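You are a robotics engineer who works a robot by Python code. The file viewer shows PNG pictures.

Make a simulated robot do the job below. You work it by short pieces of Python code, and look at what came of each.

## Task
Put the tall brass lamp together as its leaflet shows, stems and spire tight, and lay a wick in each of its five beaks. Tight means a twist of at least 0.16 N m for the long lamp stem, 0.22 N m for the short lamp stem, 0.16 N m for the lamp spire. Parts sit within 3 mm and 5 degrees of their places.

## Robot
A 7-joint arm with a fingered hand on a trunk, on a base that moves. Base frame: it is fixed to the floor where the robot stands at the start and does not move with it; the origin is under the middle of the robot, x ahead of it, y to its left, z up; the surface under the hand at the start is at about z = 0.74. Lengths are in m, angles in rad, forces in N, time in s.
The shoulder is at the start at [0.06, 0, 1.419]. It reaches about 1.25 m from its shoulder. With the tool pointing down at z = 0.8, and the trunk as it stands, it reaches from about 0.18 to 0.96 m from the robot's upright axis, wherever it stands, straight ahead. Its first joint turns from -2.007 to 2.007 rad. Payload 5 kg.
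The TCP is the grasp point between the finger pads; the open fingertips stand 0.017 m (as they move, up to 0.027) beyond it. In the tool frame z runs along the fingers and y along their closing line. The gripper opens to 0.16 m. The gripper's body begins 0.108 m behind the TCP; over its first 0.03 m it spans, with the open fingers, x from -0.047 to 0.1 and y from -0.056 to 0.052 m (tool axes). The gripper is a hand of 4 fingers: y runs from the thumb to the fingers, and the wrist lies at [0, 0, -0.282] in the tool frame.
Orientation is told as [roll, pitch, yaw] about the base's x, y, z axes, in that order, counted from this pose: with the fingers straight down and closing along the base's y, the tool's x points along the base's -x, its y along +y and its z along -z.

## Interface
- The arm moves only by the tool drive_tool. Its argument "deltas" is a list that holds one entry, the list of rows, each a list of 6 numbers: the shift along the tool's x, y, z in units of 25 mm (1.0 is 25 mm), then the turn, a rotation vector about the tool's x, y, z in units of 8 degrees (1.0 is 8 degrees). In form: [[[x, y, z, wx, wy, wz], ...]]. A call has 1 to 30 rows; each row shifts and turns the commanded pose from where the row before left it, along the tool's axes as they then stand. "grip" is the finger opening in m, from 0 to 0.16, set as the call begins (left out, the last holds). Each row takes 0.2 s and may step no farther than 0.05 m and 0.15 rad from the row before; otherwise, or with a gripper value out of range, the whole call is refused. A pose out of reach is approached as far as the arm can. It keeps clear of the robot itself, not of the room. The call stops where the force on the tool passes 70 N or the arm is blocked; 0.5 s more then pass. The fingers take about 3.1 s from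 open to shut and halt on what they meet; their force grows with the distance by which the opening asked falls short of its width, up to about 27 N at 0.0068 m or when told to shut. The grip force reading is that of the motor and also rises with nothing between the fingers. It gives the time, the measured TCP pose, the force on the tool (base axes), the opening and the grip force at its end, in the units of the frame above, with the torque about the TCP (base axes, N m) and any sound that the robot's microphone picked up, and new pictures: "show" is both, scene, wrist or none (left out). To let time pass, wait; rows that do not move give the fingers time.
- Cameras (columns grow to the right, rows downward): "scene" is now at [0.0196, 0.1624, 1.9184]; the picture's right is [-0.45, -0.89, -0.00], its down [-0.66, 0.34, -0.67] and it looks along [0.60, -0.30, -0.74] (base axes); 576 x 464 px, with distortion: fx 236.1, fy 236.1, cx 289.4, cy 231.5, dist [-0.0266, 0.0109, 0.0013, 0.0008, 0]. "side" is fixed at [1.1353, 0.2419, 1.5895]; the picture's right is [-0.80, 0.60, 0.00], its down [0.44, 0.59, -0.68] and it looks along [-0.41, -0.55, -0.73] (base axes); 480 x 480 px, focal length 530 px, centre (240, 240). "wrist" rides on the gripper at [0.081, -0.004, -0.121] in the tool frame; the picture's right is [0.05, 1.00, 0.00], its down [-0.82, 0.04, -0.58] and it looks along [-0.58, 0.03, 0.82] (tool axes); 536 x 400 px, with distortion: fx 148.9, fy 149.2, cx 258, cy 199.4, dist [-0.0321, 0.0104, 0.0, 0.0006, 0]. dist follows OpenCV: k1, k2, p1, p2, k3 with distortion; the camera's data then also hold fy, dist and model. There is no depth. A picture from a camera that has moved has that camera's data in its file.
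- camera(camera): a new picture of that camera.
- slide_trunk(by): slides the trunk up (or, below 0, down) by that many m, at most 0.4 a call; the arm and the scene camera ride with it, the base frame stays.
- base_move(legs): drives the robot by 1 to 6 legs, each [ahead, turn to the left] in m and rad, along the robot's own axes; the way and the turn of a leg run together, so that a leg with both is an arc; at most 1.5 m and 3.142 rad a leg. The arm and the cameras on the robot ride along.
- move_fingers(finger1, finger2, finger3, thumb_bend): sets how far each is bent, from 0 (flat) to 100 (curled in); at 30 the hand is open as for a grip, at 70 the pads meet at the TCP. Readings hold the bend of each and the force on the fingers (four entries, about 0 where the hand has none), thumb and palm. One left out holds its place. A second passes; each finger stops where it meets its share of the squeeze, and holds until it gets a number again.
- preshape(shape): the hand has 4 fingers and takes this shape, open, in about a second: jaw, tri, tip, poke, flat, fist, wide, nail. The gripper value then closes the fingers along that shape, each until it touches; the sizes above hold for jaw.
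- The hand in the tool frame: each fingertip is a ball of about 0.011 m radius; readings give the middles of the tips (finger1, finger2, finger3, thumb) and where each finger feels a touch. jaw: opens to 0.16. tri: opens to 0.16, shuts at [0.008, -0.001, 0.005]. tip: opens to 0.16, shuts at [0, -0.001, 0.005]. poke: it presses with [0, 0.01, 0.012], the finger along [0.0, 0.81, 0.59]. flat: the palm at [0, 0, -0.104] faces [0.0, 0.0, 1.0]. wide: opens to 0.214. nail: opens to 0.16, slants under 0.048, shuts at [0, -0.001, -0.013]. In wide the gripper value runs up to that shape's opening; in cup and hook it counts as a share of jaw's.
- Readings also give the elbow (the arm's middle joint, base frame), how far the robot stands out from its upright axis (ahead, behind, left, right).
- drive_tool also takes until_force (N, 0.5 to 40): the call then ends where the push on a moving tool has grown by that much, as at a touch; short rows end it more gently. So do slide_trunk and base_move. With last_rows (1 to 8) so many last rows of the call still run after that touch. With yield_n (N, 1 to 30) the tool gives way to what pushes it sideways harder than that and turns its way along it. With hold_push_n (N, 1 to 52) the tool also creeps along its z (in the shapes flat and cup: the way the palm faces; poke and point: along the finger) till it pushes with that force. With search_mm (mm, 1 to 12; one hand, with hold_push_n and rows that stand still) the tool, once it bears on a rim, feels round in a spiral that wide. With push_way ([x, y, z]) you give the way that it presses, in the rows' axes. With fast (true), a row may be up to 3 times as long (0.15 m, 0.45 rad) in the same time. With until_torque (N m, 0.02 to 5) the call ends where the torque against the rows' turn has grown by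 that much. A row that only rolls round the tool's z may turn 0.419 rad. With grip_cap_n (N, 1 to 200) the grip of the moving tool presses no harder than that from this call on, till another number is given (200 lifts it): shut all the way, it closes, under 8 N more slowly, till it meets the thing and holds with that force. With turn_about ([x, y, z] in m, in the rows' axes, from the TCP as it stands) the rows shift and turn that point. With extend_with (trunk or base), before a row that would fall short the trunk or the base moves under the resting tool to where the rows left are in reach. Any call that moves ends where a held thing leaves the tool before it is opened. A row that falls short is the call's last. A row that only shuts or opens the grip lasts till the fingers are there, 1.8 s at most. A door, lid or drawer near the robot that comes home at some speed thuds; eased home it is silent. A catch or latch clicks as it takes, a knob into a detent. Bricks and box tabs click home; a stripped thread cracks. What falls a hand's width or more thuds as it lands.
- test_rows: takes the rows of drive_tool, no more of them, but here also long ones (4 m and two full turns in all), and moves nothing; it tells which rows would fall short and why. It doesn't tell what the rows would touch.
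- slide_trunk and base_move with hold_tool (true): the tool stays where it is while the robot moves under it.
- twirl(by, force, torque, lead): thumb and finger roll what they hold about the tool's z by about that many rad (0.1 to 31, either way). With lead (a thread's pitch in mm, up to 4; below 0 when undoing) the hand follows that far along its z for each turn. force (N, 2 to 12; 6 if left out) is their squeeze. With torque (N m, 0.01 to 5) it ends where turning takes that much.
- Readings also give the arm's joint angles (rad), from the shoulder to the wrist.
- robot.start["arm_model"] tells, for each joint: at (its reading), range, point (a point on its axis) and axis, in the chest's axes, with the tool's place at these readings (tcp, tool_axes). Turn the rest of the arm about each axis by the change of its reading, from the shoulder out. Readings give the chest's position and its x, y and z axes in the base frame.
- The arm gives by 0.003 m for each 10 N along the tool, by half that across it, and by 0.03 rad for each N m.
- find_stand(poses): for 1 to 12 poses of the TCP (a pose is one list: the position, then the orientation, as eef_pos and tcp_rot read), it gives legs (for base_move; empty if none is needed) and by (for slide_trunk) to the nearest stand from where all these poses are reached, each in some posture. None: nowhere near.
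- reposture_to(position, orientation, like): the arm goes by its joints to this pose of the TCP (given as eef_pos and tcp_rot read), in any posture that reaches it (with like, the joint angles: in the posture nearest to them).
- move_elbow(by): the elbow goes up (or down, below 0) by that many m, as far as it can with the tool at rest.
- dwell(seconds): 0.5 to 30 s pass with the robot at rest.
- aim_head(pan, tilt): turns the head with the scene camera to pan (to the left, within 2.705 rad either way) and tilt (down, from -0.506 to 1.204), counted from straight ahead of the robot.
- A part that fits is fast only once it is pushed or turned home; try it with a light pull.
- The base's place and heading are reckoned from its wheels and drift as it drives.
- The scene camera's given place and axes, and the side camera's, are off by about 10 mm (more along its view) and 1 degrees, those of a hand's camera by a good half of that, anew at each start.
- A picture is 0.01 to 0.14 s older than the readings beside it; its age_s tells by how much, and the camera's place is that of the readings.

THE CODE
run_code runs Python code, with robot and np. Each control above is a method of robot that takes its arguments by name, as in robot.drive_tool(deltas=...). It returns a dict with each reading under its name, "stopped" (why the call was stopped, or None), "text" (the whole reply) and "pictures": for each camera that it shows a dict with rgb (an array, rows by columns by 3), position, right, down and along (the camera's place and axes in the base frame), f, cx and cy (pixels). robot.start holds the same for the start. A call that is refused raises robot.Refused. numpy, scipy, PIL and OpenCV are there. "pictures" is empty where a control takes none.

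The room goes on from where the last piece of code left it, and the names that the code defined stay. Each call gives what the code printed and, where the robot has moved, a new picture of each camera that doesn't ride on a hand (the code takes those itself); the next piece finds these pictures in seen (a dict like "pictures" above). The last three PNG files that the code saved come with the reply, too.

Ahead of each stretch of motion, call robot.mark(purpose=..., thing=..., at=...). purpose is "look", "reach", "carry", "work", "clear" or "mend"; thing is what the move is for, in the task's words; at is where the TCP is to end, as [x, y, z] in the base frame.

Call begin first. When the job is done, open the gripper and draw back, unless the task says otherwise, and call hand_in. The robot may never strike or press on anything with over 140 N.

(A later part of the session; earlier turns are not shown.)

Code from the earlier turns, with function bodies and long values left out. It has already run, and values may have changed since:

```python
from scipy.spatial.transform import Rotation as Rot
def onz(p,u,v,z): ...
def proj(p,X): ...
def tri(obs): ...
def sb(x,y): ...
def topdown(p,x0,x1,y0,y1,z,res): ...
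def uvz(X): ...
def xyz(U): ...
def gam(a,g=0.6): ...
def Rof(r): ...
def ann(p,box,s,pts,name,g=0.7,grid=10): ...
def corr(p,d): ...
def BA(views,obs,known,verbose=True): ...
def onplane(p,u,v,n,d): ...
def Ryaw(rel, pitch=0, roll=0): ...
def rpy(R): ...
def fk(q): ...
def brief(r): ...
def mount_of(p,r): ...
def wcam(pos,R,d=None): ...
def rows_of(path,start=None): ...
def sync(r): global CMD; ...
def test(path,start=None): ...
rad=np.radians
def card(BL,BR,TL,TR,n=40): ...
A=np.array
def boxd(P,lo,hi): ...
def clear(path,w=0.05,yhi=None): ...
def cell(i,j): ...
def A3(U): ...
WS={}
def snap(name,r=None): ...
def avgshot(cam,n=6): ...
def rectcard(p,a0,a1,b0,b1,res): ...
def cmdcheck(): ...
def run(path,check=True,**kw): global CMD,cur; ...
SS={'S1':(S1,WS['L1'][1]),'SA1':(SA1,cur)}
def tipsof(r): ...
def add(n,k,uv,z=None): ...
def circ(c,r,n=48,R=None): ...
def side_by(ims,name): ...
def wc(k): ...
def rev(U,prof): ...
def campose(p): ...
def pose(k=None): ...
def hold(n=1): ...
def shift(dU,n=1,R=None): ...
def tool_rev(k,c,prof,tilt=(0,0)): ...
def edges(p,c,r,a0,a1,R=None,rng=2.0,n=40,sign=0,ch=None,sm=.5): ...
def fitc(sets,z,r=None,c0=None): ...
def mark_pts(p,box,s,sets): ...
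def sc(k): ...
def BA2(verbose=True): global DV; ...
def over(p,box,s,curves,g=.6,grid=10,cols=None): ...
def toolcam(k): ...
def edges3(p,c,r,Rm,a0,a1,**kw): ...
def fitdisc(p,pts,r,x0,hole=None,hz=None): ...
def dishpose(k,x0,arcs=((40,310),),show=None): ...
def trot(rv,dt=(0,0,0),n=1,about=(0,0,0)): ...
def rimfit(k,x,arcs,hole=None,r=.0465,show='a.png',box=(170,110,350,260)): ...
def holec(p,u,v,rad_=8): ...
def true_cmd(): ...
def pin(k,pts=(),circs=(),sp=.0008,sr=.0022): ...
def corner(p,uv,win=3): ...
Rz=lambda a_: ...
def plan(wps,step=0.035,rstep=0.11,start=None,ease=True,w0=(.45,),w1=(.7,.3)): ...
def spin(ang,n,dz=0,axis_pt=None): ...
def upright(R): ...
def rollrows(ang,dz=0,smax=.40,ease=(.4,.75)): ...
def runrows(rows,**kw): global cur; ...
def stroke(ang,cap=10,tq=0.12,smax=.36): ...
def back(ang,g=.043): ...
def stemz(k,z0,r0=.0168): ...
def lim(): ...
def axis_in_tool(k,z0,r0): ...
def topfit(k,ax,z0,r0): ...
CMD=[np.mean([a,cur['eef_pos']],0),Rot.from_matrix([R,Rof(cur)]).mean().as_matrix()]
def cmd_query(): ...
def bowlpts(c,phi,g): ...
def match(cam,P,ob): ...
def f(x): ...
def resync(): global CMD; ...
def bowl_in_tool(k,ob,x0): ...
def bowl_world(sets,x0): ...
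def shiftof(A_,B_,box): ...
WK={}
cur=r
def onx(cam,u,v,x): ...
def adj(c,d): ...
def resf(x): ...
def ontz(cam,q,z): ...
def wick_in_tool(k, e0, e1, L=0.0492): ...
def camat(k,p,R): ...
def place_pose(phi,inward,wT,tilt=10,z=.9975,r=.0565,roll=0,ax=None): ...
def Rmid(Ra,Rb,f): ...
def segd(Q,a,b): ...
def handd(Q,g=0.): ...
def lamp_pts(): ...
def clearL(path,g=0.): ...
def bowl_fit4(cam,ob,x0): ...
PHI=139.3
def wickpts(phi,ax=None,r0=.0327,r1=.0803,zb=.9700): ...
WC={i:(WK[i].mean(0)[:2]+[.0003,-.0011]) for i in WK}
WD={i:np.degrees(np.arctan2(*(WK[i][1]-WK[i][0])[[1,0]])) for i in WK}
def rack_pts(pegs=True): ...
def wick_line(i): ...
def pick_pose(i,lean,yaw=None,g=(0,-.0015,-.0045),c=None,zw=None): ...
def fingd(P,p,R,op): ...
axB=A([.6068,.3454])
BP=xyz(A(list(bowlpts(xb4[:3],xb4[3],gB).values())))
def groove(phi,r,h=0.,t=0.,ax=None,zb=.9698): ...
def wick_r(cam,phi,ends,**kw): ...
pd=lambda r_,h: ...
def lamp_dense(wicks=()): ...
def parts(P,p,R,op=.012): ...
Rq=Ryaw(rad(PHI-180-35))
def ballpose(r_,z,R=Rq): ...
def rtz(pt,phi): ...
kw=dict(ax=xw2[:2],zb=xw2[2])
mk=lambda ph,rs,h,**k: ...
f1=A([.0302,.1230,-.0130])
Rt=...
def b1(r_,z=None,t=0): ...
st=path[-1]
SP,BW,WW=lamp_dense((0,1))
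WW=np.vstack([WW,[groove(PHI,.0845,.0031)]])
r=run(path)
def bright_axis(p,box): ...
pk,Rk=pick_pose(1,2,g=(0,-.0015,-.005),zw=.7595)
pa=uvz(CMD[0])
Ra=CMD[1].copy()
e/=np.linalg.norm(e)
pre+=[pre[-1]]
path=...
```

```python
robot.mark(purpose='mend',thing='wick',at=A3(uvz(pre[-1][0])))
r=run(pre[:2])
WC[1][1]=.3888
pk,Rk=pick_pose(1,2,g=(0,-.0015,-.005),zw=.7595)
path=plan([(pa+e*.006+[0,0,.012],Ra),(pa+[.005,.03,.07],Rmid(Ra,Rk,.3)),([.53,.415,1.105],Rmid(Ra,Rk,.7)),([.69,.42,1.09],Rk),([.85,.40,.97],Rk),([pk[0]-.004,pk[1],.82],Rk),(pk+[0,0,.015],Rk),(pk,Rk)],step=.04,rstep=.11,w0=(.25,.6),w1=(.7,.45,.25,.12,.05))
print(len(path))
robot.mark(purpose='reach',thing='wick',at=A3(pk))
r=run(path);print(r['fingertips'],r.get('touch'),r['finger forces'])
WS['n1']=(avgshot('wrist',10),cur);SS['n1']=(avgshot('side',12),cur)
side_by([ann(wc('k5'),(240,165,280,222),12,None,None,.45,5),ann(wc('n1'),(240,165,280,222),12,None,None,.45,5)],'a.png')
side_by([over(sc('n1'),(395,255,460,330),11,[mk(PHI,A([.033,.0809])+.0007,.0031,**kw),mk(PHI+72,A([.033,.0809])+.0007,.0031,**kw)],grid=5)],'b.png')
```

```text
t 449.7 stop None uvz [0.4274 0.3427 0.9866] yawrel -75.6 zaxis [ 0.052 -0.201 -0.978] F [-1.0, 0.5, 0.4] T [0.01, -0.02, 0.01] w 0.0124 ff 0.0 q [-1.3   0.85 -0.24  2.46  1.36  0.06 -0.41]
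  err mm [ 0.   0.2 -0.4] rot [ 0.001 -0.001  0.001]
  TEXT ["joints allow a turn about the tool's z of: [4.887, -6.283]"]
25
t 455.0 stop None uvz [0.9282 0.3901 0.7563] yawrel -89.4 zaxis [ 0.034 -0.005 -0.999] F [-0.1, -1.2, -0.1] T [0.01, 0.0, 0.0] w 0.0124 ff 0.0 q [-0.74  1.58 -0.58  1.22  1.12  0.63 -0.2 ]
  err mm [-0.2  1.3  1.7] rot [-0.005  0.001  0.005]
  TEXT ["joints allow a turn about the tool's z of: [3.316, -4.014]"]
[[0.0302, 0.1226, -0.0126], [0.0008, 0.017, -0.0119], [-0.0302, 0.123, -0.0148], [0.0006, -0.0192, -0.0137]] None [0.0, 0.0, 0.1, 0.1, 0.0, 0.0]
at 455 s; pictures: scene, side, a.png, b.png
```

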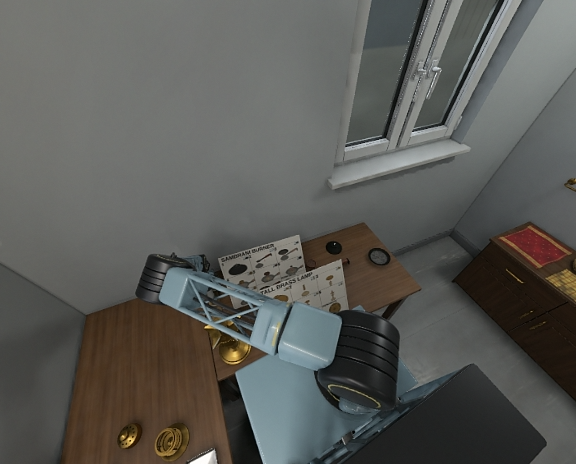

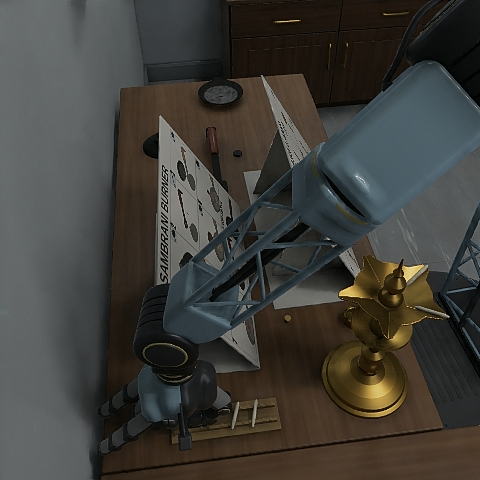

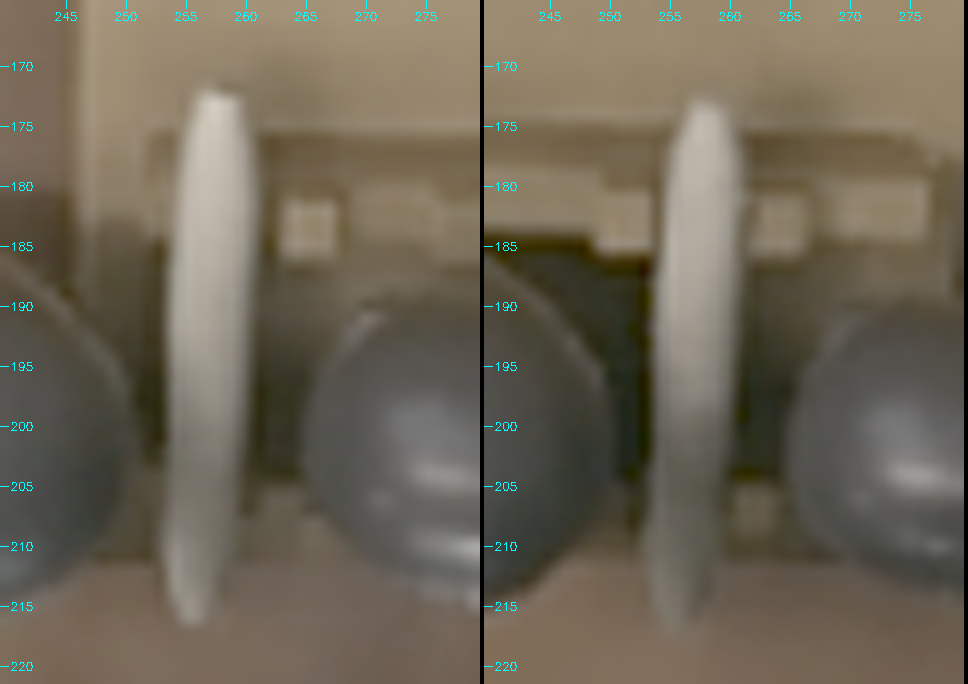

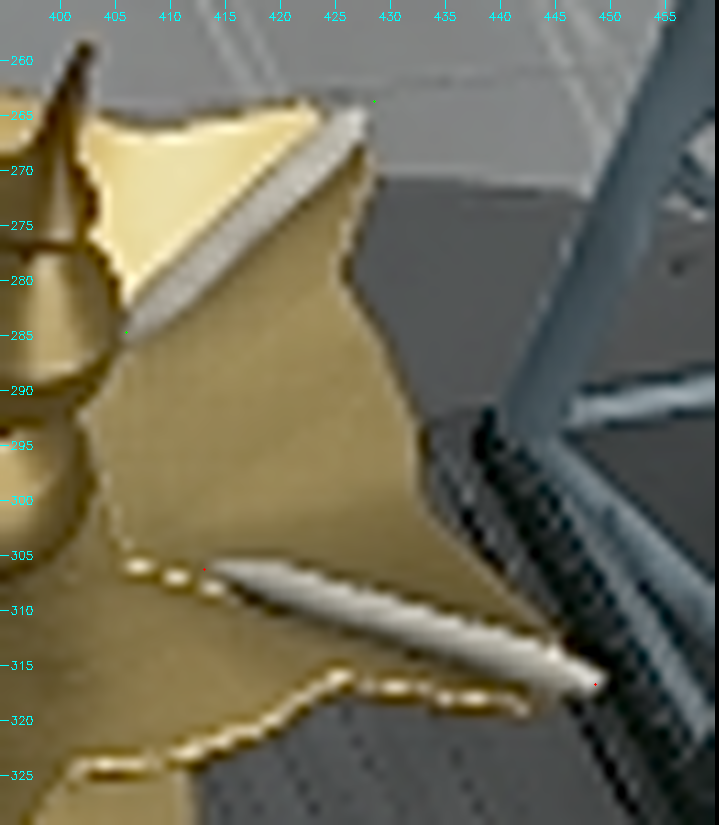

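```python
r=run(hold(1),grip=0.0,grip_cap_n=5);print(r['fingertips'],r.get('touch'),r['finger forces'],r['bend'])
WS['n2']=(avgshot('wrist',10),cur)
side_by([ann(wc('k6'),(240,165,280,222),12,None,None,.45,5),ann(wc('n2'),(240,165,280,222),12,None,None,.45,5)],'a.png')
```

```text
t 456.2 stop None uvz [0.9282 0.3901 0.7564] yawrel -89.4 zaxis [ 0.034 -0.005 -0.999] F [0.5, 0.3, 0.2] T [-0.02, 0.0, 0.01] w 0.0001 ff 4.9 q [-0.74  1.58 -0.58  1.22  1.12  0.62 -0.21]
  err mm [-0.2  1.3  1.8] rot [-0.005  0.001  0.005]
  TEXT ['mean force: [-0.13, 0.1, 0.37]', 'touch: [-, [0.0001, 0.0012, -0.0042], -, [-0.0002, -0.003, -0.0042]]', "joints allow a turn about the tool's z of: [3.142, -4.014]"]
[[0.0302, 0.1181, -0.0092], [-0.0002, 0.0087, -0.0118], [-0.03, 0.1219, -0.0121], [-0.0002, -0.0119, -0.0136]] [None, [0.0001, 0.0012, -0.0042], None, [-0.0002, -0.003, -0.0042]] [0.0, 4.0, 0.1, 0.0, 3.7, 0.0] [6.0, 75.0, 3.0, 85.0]
at 456 s; pictures: scene, side, a.png
```

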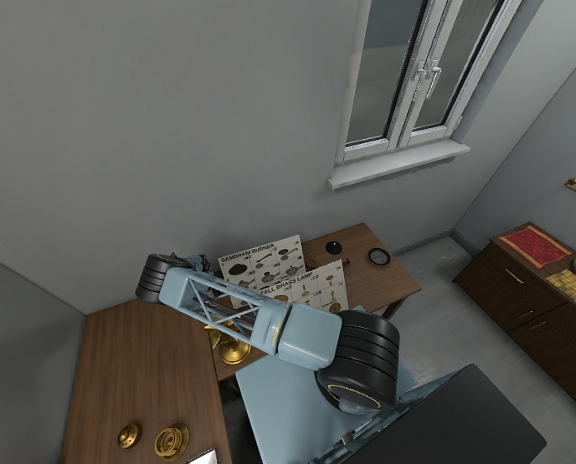

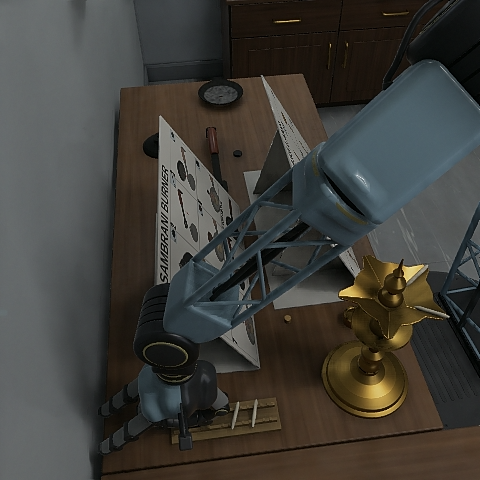

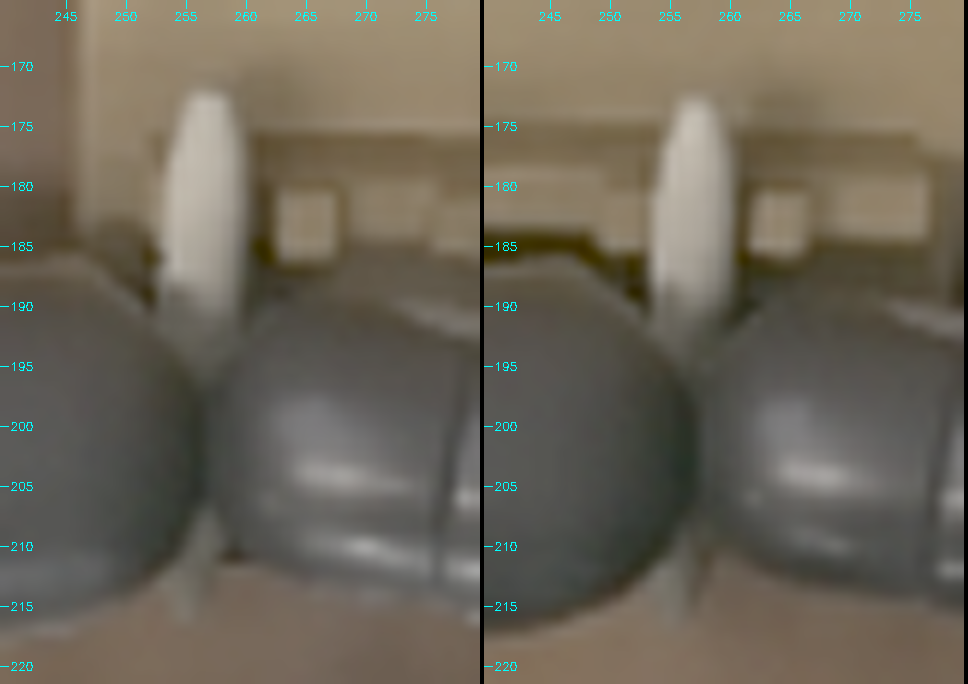

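```python
P0,P1=wick_in_tool('n2',(255.2,216.6),(257.2,172.2))
wT=(P0+P1)/2;wT[2]=-.0045
ph=PHI+144
pp,Rp=place_pose(ph,True,wT,tilt=0,z=.9947,r=.0577,ax=axB)
pa=uvz(CMD[0]);Ra=CMD[1].copy()
path=plan([(pa+[0,0,.02],Ra),(pa+[-.015,.002,.11],Ra),([.83,.385,.995],Rmid(Ra,Rp,.3)),([.725,.335,1.07],Rmid(Ra,Rp,.7)),([.645,.296,1.065],Rp),(pp+[.001,0,.025],Rp),(pp,Rp)],step=.032,rstep=.1,w0=(.2,.3,.5,.75),w1=(.75,.5,.32,.2,.1))
print(len(path));clear(path,.0,yhi=.125);clearL(path)
robot.mark(purpose='carry',thing='wick',at=A3(pp))
r=run(path);print(r['fingertips'],r.get('touch'),r['finger forces'],r['bend'])
WS['n3']=(avgshot('wrist',8),cur);SS['n3']=(avgshot('side'),cur)
side_by([over(camat('n3',*CMD),(150,100,365,240),7,[BP,wickpts(ph,axB)])],'a.png')
```

```text
ends mm [-25.8  -1.   -2.6] [23.4 -1.3 -2.8] centre [-1.2 -1.2 -2.7]
24
leaflet mm [ 37  37  38  39  41  42  43  48  49  50  52  51  55  70  90 112 107  99  91  87  85  84  83  83] wall min 22
lamp mm [176 179 183 178 171 164 145 124 106  92  83  81  79  79  70  57  47  46  43  21   9   5   2  -2]
t 461.4 stop None uvz [0.6207 0.2905 0.9911] yawrel -76.4 zaxis [ 0.001 -0.005 -1.   ] F [-0.7, 1.0, -0.5] T [-0.03, -0.01, 0.01] w 0.0001 ff 5.2 q [-0.77  0.84 -0.29  2.34  1.67  0.21 -1.27]
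  err mm [-0.2 -0.2  0.9] rot [-0.005 -0.001  0.005]
  TEXT ['touch: [-, [-0.0004, 0.0011, -0.0033], -, [-0.0001, -0.0028, -0.0041]]', "joints allow a turn about the tool's z of: [5.411, -1.745]"]
[[0.0298, 0.1045, 0.0], [-0.0002, 0.0087, -0.0118], [-0.0299, 0.1007, 0.0021], [-0.0002, -0.0119, -0.0136]] [None, [-0.0004, 0.0011, -0.0033], None, [-0.0001, -0.0028, -0.0041]] [0.1, 4.1, 0.0, 0.1, 4.3, 0.0] [16.0, 75.0, 22.0, 85.0]
at 462 s; pictures: scene, side, a.png
```

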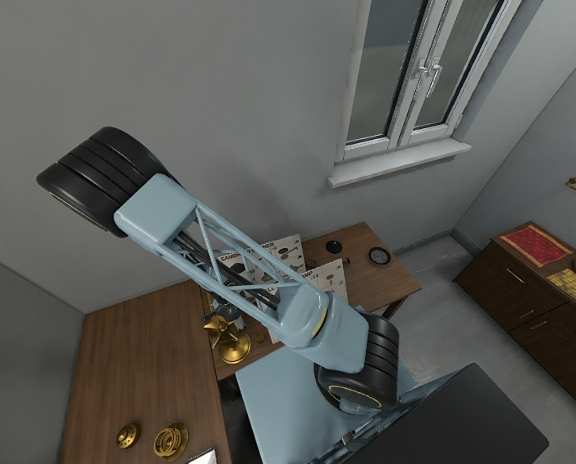

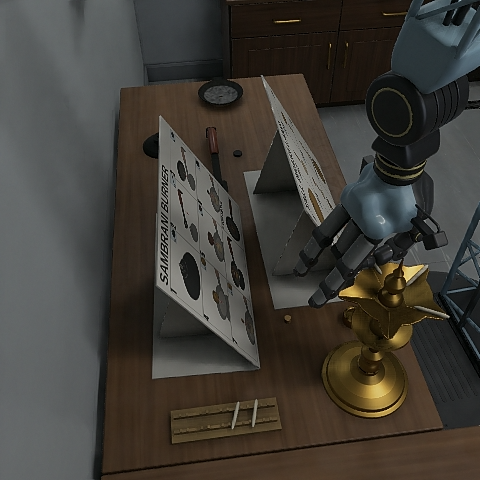

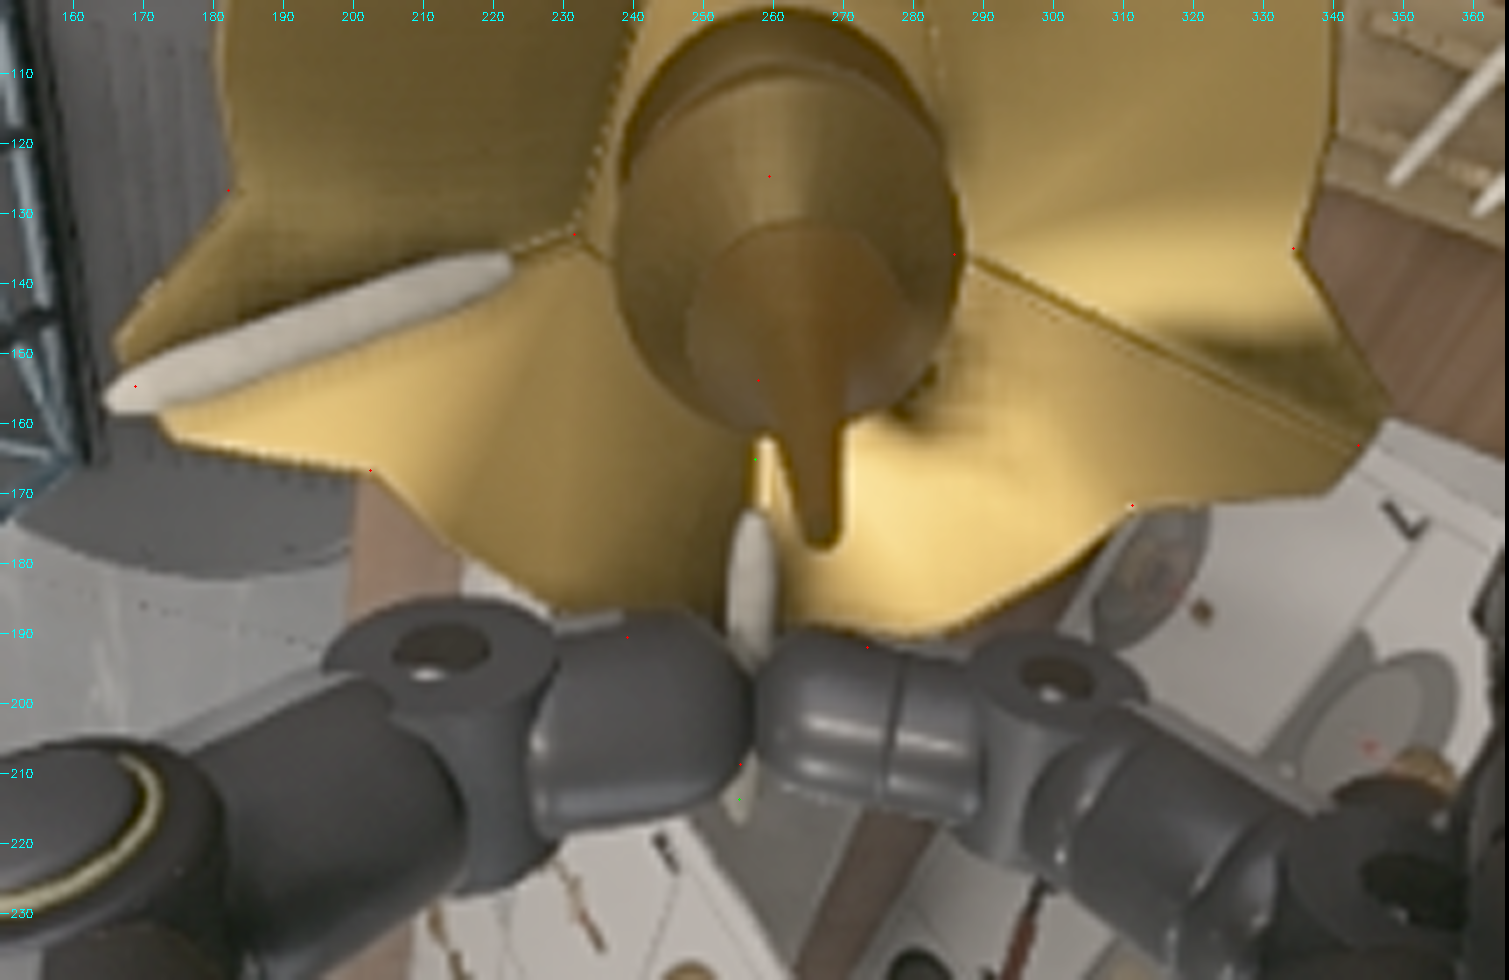

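```python
robot.mark(purpose='clear',thing='wick',at=A3(uvz(CMD[0])))
r=run(hold(2),grip=.012);print(r['fingertips'],r.get('touch'),r['finger forces'],r['bend'])
WS['n4']=(avgshot('wrist',8),cur)
side_by([over(camat('n4',*CMD),(225,150,290,225),12,[BP,wickpts(ph,axB,r0=.033,r1=.0807)])],'a.png')
```

```text
t 463.2 stop None uvz [0.6209 0.2906 0.9914] yawrel -76.7 zaxis [ 0.003 -0.007 -1.   ] F [-0.3, 0.0, -0.5] T [-0.02, -0.01, 0.03] w 0.0116 ff 0.0 q [-0.77  0.84 -0.29  2.34  1.67  0.21 -1.27]
  err mm [ 0.  -0.1  1.2] rot [-0.007 -0.003  0.001]
  TEXT ['mean force: [-0.13, 0.03, 0.08]', "joints allow a turn about the tool's z of: [5.411, -1.745]"]
[[0.0297, 0.1197, -0.0116], [-0.0004, 0.0156, -0.0107], [-0.0294, 0.1233, -0.0143], [0.0, -0.0186, -0.0142]] None [0.0, 0.0, 0.1, 0.1, 0.0, 0.0] [4.0, 72.0, 1.0, 58.0]
at 463 s; pictures: scene, side, a.png
```

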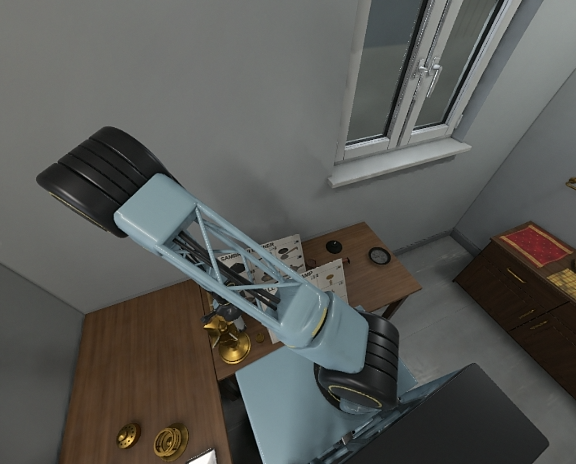

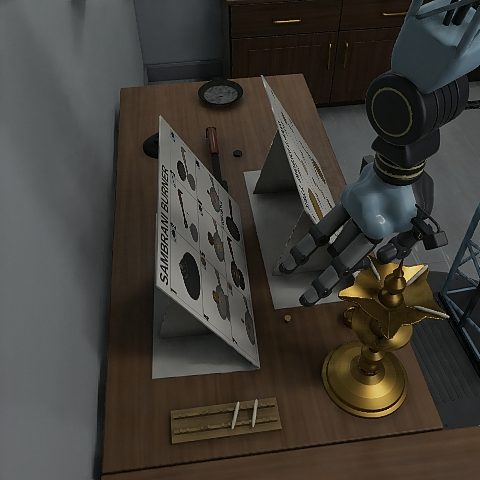

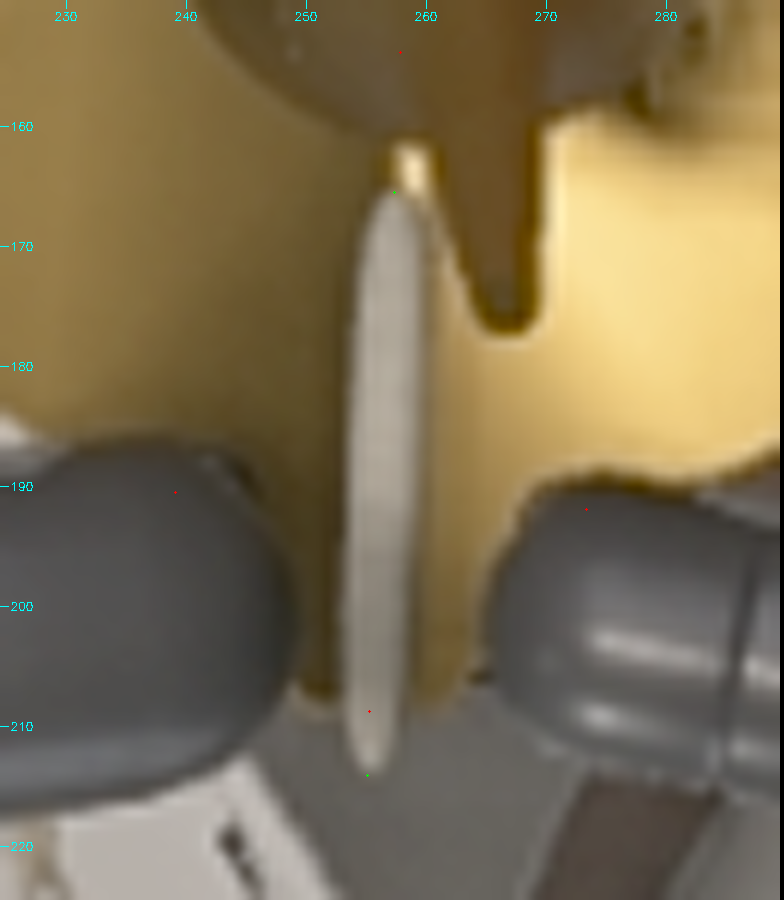

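```python
wick_r(camat('n4',*CMD),ph,[(257.4,165.3),(255.3,214.1)])
SS['n4']=(avgshot('side',12),cur)
for i,box in {3:(227,397,243,432),4:(247,394,262,430)}.items():
    a0,d0=bright_axis(sc('k10'),box);a1,d1=bright_axis(sc('n4'),box);print(i,((a1-a0)*1000).round(1),round(d1-d0,1))
side_by([ann(sc('k10'),(222,392,285,434),11,None,None,.7,5),ann(sc('n4'),(222,392,285,434),11,None,None,.7,5)],'a.png')
def fingd2(P,p,R,op):
    Q=(xyz(P)-xyz(p))@R;h=op/2
    f=segd(Q,(0,.0105+h,-.0115),(0,.035+h,-.019))-.010
    t=min(segd(Q,(0,-.013-h,-.0136),(0,-.0365-h,-.018))-.012,segd(Q,(0,-.0365-h,-.018),(0,-.068-h,-.05))-.0135)
    return (A([f,t])*1000).round(1)
RP=rack_pts()+[0,.0004,0]
for i in (4,3):
  for yaw in (-96,-100,WD[i]-180):
    for lean in (0,3):
      for gx in (0,.003):
        p,R=pick_pose(i,lean,yaw=yaw,g=(gx,-.0015,-.0048))
        print(i,round(yaw),lean,gx,'pegs',fingd2(RP,p,R,.008),'w3',(fingd2(wick_line(3),p,R,.008)-2.65).round(1) if i==4 else '')
```

```text
ends r mm [32.8 80.7] off px [0.  0.2] centre 56.7
3 [-0.4  0.5] 0.1
4 [-0.4  0.3] 0.4
4 -96 0 0 pegs [ 2.8 -0.4] w3 [-1.8 31.8]
4 -96 0 0.003 pegs [0.8 1.7] w3 [-2.  31.1]
4 -96 3 0 pegs [ 3.2 -1.1] w3 [-0.2 32.1]
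4 -96 3 0.003 pegs [1.3 0.7] w3 [-0.4 31.4]
4 -100 0 0 pegs [ 2.3 -1.1] w3 [-2. 32.]
4 -100 0 0.003 pegs [-0.   0.9] w3 [-2.  31.4]
4 -100 3 0 pegs [ 2.9 -1.8] w3 [-0.4 32.2]
4 -100 3 0.003 pegs [ 0.6 -0.7] w3 [-0.5 31.8]
4 -105 0 0 pegs [ 1.1 -1.9] w3 [-2.  32.2]
4 -105 0 0.003 pegs [-1.1 -0.3] w3 [-2. 32.]
4 -105 3 0 pegs [ 1.7 -2.8] w3 [-0.4 32.4]
4 -105 3 0.003 pegs [-0.4 -1.9] w3 [-0.5 32.2]
3 -96 0 0 pegs [1.3 1.2] w3 
3 -96 0 0.003 pegs [-1.   0.9] w3 
3 -96 3 0 pegs [ 1.8 -0.2] w3 
3 -96 3 0.003 pegs [-0.3  0.4] w3 
3 -100 0 0 pegs [0.4 0.4] w3 
3 -100 0 0.003 pegs [-1.7  1.7] w3 
3 -100 3 0 pegs [ 1.  -1.6] w3 
3 -100 3 0.003 pegs [-1.  -0.1] w3 
3 -109 0 0 pegs [-1.4 -1.2] w3 
3 -109 0 0.003 pegs [-2.9 -0.4] w3 
3 -109 3 0 pegs [-0.6 -2.5] w3 
3 -109 3 0.003 pegs [-2.1 -2.4] w3
at 463 s; pictures: a.png
```

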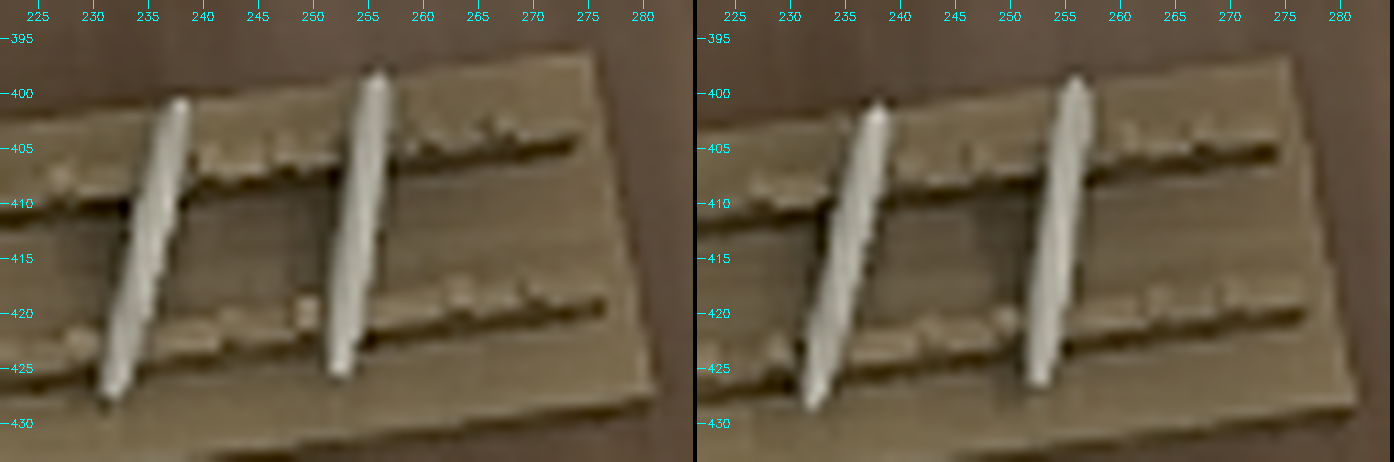

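```python
WC[4]=A([.8091,.3895]);WC[3]=A([.8411,.389])
pk,Rk=pick_pose(4,4,yaw=-97,g=(.002,-.0012,-.005),zw=.7595)
pa=uvz(CMD[0]);Ra=CMD[1].copy()
path=plan([(pa+[0,0,.03],Ra),(pa+[.025,.004,.075],Ra),([.73,.34,1.065],Rmid(Ra,Rk,.4)),([.80,.383,.97],Rmid(Ra,Rk,.8)),([pk[0]-.002,pk[1],.84],Rk),(pk+[-.0007,0,.015],Rk),(pk,Rk)],step=.036,rstep=.11,w0=(.3,.6),w1=(.7,.45,.25,.12,.05))
print(len(path));clear(path,.01,yhi=.135);clearL(path,.012);print(fingd2(RP,pk,Rk,.009))
robot.mark(purpose='reach',thing='wick',at=A3(pk))
r=run(path,grip=.0085);print(r['fingertips'],r.get('touch'),r['finger forces'])
WS['o1']=(avgshot('wrist',10),cur);SS['o1']=(avgshot('side',12),cur)
side_by([ann(wc('k5'),(240,165,280,222),12,None,None,.45,5),ann(wc('o1'),(230,165,300,222),12,None,None,.45,5)],'a.png')
```

```text
20
leaflet mm [ 84  87  92  98 108  94  71  48  37  37  37  36  35  34  35  37  33  31  31  30] wall min 126
lamp mm [ 5 16 44 45 44 53 67 63 59 53 50 54 51 49 54 63 62 62 62 62]
[ 0.5 -0. ]
t 467.7 stop None uvz [0.8107 0.3875 0.7548] yawrel -96.7 zaxis [ 0.068 -0.013 -0.998] F [0.2, -0.4, 0.1] T [-0.02, -0.02, 0.01] w 0.0084 ff 0.0 q [-0.8   1.43 -0.4   1.59  1.32  0.35 -0.35]
  err mm [0.4 0.1 0.2] rot [-0.005  0.001  0.006]
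  TEXT ["joints allow a turn about the tool's z of: [3.316, -4.712]"]
[[0.0301, 0.1253, -0.0148], [-0.0003, 0.0152, -0.0124], [-0.0294, 0.1233, -0.0143], [0.0001, -0.0166, -0.0138]] None [0.1, 0.1, 0.1, 0.0, 0.0, 0.0]
at 468 s; pictures: scene, side, a.png
```

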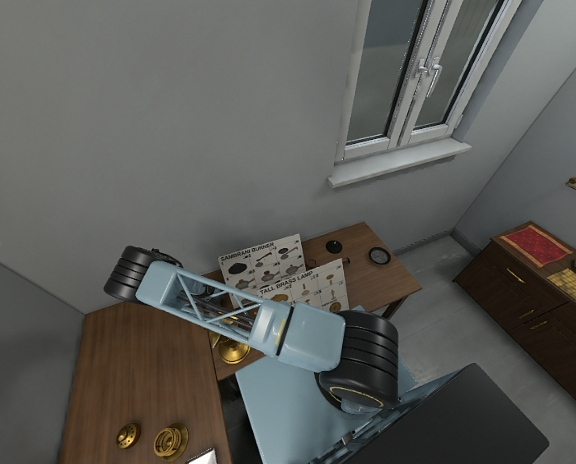

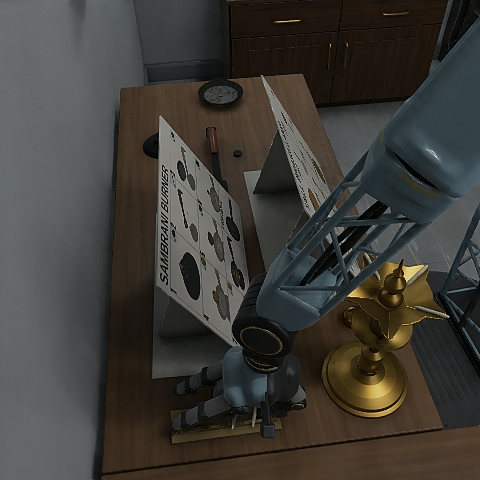

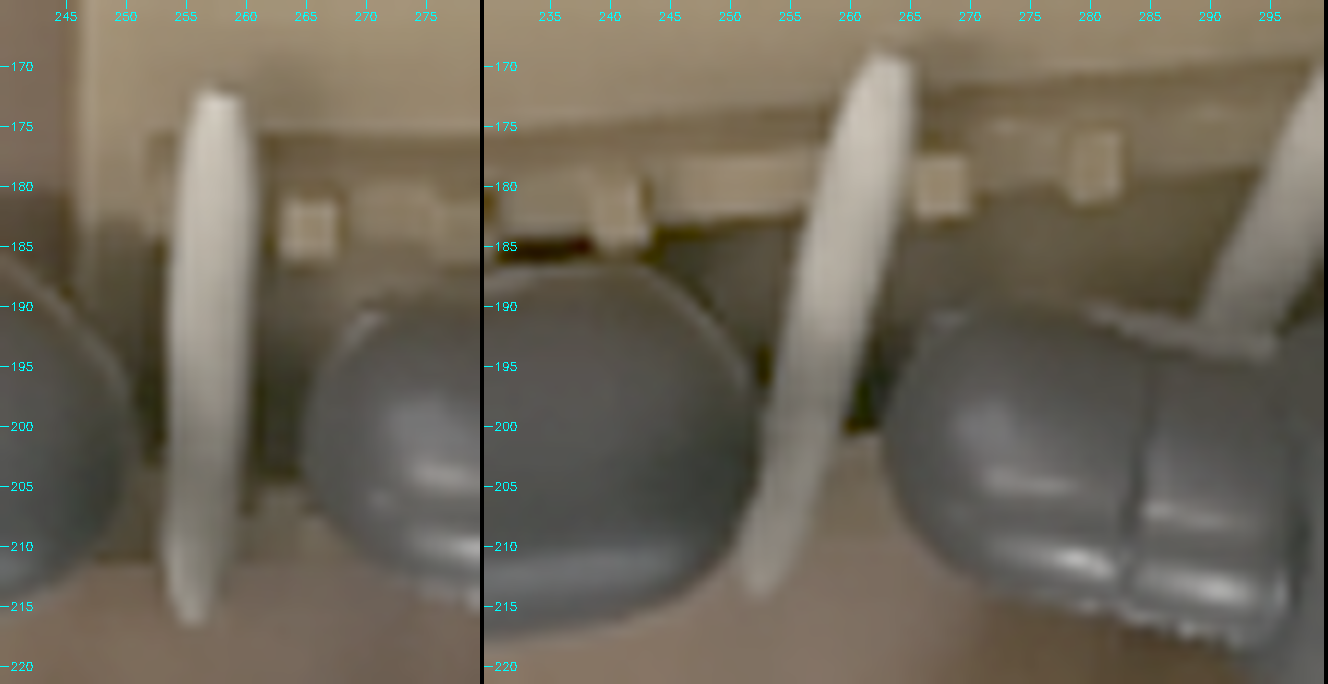

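```python
P0,P1=wick_in_tool('o1',(252.2,214.2),(263.3,168.6))
zc=(P0+P1)[2]/2
if zc<-.003:
    r=run(hold(1),grip=0.0,grip_cap_n=5);print(r['fingertips'],r.get('touch'),r['finger forces'],r['bend'])
    WS['o2']=(avgshot('wrist',10),cur)
    side_by([ann(wc('k6'),(240,165,280,222),12,None,None,.45,5),ann(wc('o2'),(230,162,300,222),12,None,None,.45,5)],'a.png')
```

```text
ends mm [-21.3  -4.1  -4.2] [27.3  3.4 -3.8] centre [ 3.  -0.4 -4. ]
t 469.1 stop None uvz [0.8105 0.3875 0.7548] yawrel -96.8 zaxis [ 0.068 -0.013 -0.998] F [0.0, 0.9, 0.1] T [-0.01, -0.03, 0.0] w 0.0 ff 5.0 q [-0.8   1.43 -0.4   1.59  1.32  0.35 -0.35]
  err mm [0.1 0.2 0.2] rot [-0.005  0.001  0.004]
  TEXT ['mean force: [0.07, 0.06, 0.47]', 'touch: [[0.0297, 0.1112, 0.0034], [0.0001, 0.0005, -0.0033], -, [-0.0001, -0.0027, -0.0048]]', "joints allow a turn about the tool's z of: [3.316, -4.712]"]
[[0.0301, 0.1139, -0.0058], [0.0001, 0.0087, -0.0115], [-0.0306, 0.1113, -0.0044], [-0.0003, -0.0119, -0.0138]] [[0.0297, 0.1112, 0.0034], [0.0001, 0.0005, -0.0033], None, [-0.0001, -0.0027, -0.0048]] [0.5, 3.0, 0.0, 0.0, 4.2, 0.0] [11.0, 75.0, 12.0, 86.0]
at 469 s; pictures: scene, side, a.png
```

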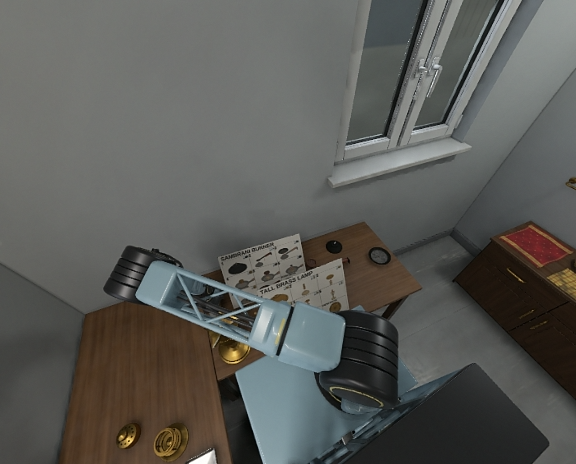

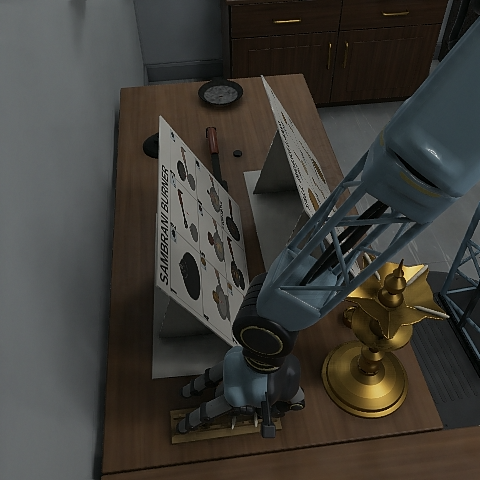

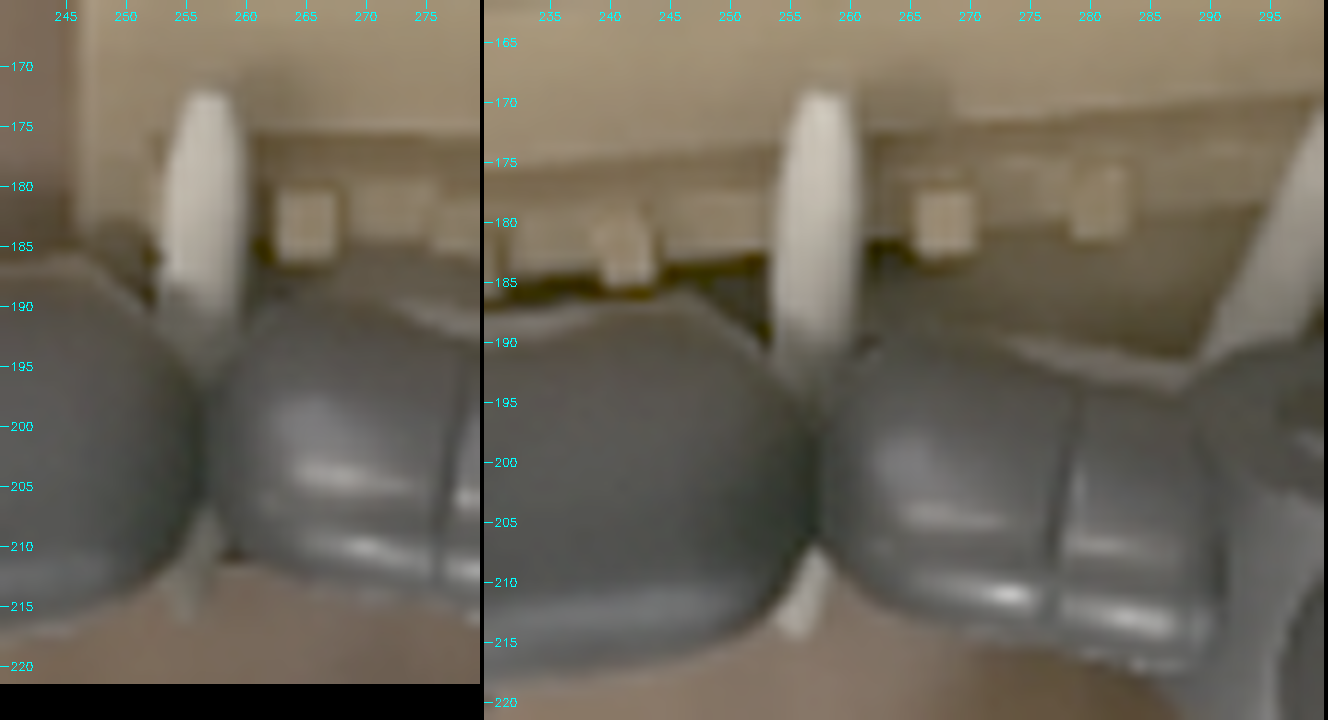

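```python
def wick_x(k,e0,e1,z=-.004):
    cam=toolcam(k);P0,P1=ontz(cam,e0,z),ontz(cam,e1,z);print('ends',(P0*1000).round(1),(P1*1000).round(1));c=(P0+P1)/2;return c
wick_in_tool('o2',(255.3,214.7),(257.5,168.7))
wT=wick_x('o2',(255.3,214.7),(257.5,168.7));wT[2]=-.0045
ph=PHI-72
pp,Rp=place_pose(ph,False,wT,tilt=0,z=.9947,r=.0573,ax=axB)
pa=uvz(CMD[0]);Ra=CMD[1].copy()
path=plan([(pa+[0,0,.02],Ra),(pa+[-.002,.004,.12],Rmid(Ra,Rp,.15)),([.785,.40,1.0],Rmid(Ra,Rp,.5)),([.715,.403,1.05],Rmid(Ra,Rp,.85)),([.65,.399,1.045],Rp),(pp+[.001,0,.02],Rp),(pp,Rp)],step=.03,rstep=.1,w0=(.2,.3,.5,.75),w1=(.75,.5,.32,.2,.1))
print(len(path));clear(path,.0,yhi=.125);clearL(path)
SP,BW,WW=lamp_dense((0,1,2));print(A([parts(SP,p,R,0).min() for p,R in path]),A([parts(WW,p,R,0).min() for p,R in path]))
```

```text
ends mm [-22.1  -1.   -3.8] [27.1 -1.3 -4. ] centre [ 2.5 -1.1 -3.9]
ends [-22.  -1.  -4.] [27.  -1.3 -4. ]
21
leaflet mm [ 31  33  36  35  33  32  32  31  30  33  49  75 104 130 153 144 137 136 136 136 136] wall min 136
lamp mm [63 63 64 56 50 52 52 60 69 76 83 85 80 68 59 42 20  9  5  2 -1]
[123 120 116 112 113 114 114 110 109 107 108 100  90  76  61  49  37  31  29  28  29] [140 136 132 128 128 129 130 135 137 141 144 142 134 116  97  76  55  43  36  33  31]
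at 469 s; pictures: none, as the robot has not moved
```

```python
robot.mark(purpose='carry',thing='wick',at=A3(pp))
r=run(path);print(r['fingertips'],r.get('touch'),r['finger forces'],r['bend'])
WS['o3']=(avgshot('wrist',8),cur);SS['o3']=(avgshot('side'),cur)
side_by([over(camat('o3',*CMD),(190,150,330,290),7,[BP,wickpts(ph,axB,r0=.033,r1=.0807)])],'a.png')
```

```text
t 473.7 stop None uvz [0.6284 0.3963 0.9907] yawrel -112.5 zaxis [ 0.  0. -1.] F [0.8, 0.5, 0.0] T [-0.01, 0.03, 0.0] w 0.0 ff 4.9 q [-1.13  0.94 -0.53  2.18  1.37  0.43 -0.1 ]
  err mm [-0.6  0.8  0.5] rot [0.    0.    0.003]
  TEXT ['touch: [-, [0.0001, 0.0006, -0.0053], -, [-0.0005, -0.0026, -0.0052]]', "joints allow a turn about the tool's z of: [3.142, -5.236]"]
[[0.03, 0.1011, 0.0021], [0.0001, 0.0087, -0.0115], [-0.0301, 0.1051, -0.0002], [-0.0003, -0.0119, -0.0138]] [None, [0.0001, 0.0006, -0.0053], None, [-0.0005, -0.0026, -0.0052]] [0.0, 4.2, 0.1, 0.0, 4.4, 0.1] [21.0, 75.0, 16.0, 86.0]
at 474 s; pictures: scene, side, a.png
```

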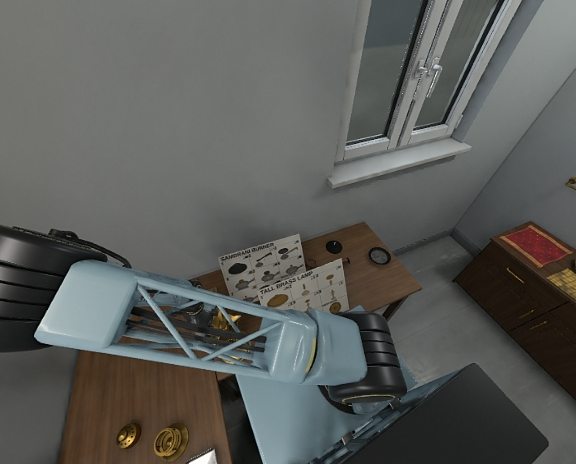

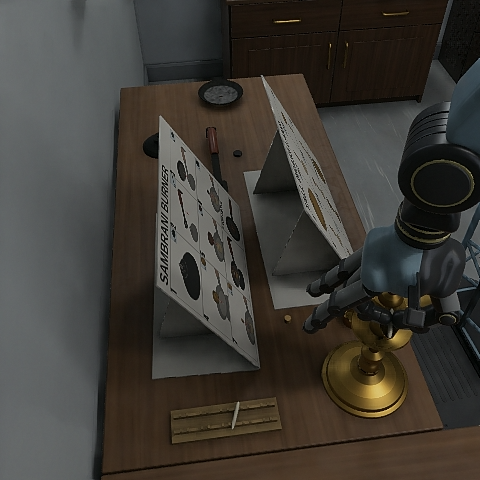

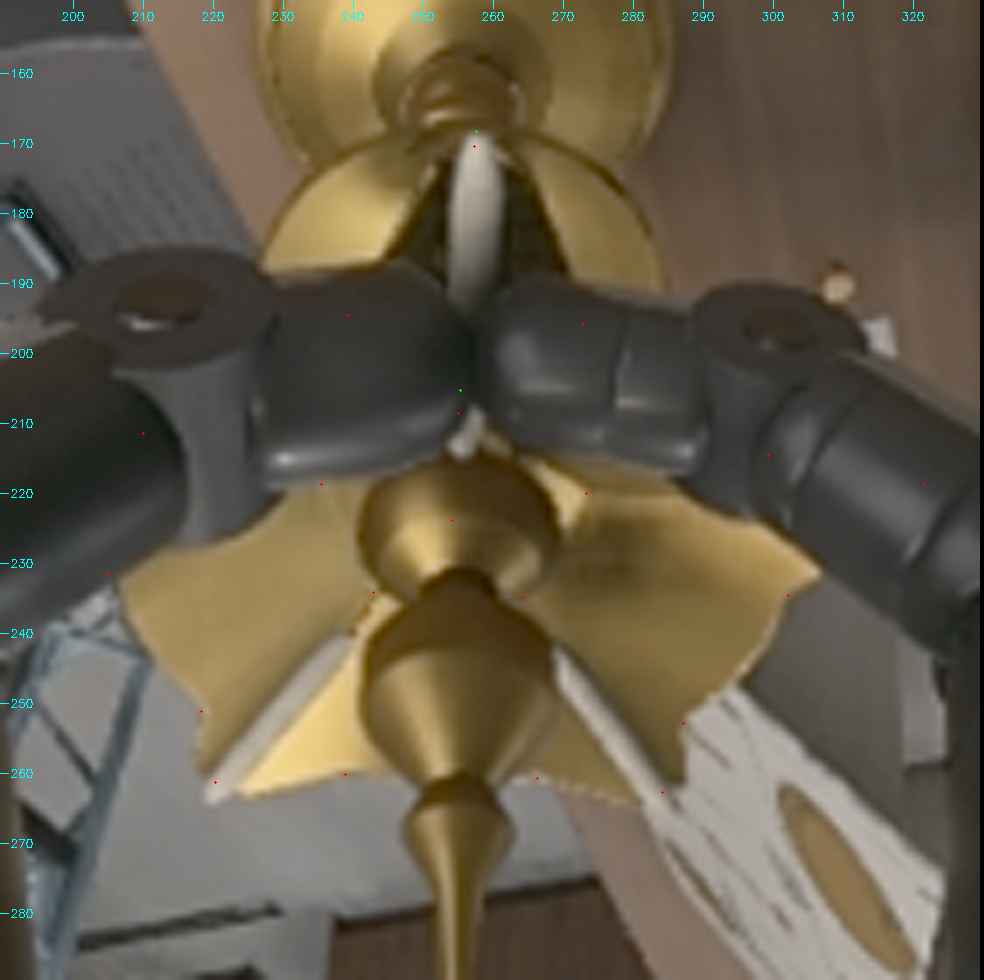

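```python
robot.mark(purpose='clear',thing='wick',at=A3(uvz(CMD[0])))
r=run(hold(2),grip=.012);print(r['fingertips'],r.get('touch'),r['finger forces'],r['bend'])
WS['o4']=(avgshot('wrist',8),cur);SS['o4']=(avgshot('side',12),cur)
side_by([over(camat('o4',*CMD),(225,155,290,230),12,[BP,wickpts(ph,axB,r0=.033,r1=.0807)]),ann(sc('o4'),(215,392,260,434),12,None,None,.7,5)],'a.png')
box=(227,397,243,432);a0,d0=bright_axis(sc('k10'),box);a1,d1=bright_axis(sc('o4'),box);print(((a1-a0)*1000).round(1),round(d1-d0,1))
```

```text
t 475.4 stop None uvz [0.6283 0.3964 0.9911] yawrel -112.5 zaxis [ 0.001  0.002 -1.   ] F [-0.4, 0.6, 0.0] T [0.01, -0.01, 0.0] w 0.0122 ff 0.0 q [-1.13  0.94 -0.53  2.18  1.38  0.43 -0.1 ]
  err mm [-0.7  0.9  0.9] rot [ 0.002 -0.001  0.003]
  TEXT ['mean force: [0.04, -0.01, -0.12]', "joints allow a turn about the tool's z of: [3.142, -5.236]"]
[[0.0305, 0.1247, -0.0153], [-0.0004, 0.0156, -0.0119], [-0.0301, 0.1192, -0.0099], [-0.0001, -0.0189, -0.0138]] None [0.0, 0.1, 0.0, 0.0, 0.0, 0.1] [2.0, 72.0, 5.0, 58.0]
[-0.4  0.7] -0.1
at 475 s; pictures: scene, side, a.png
```

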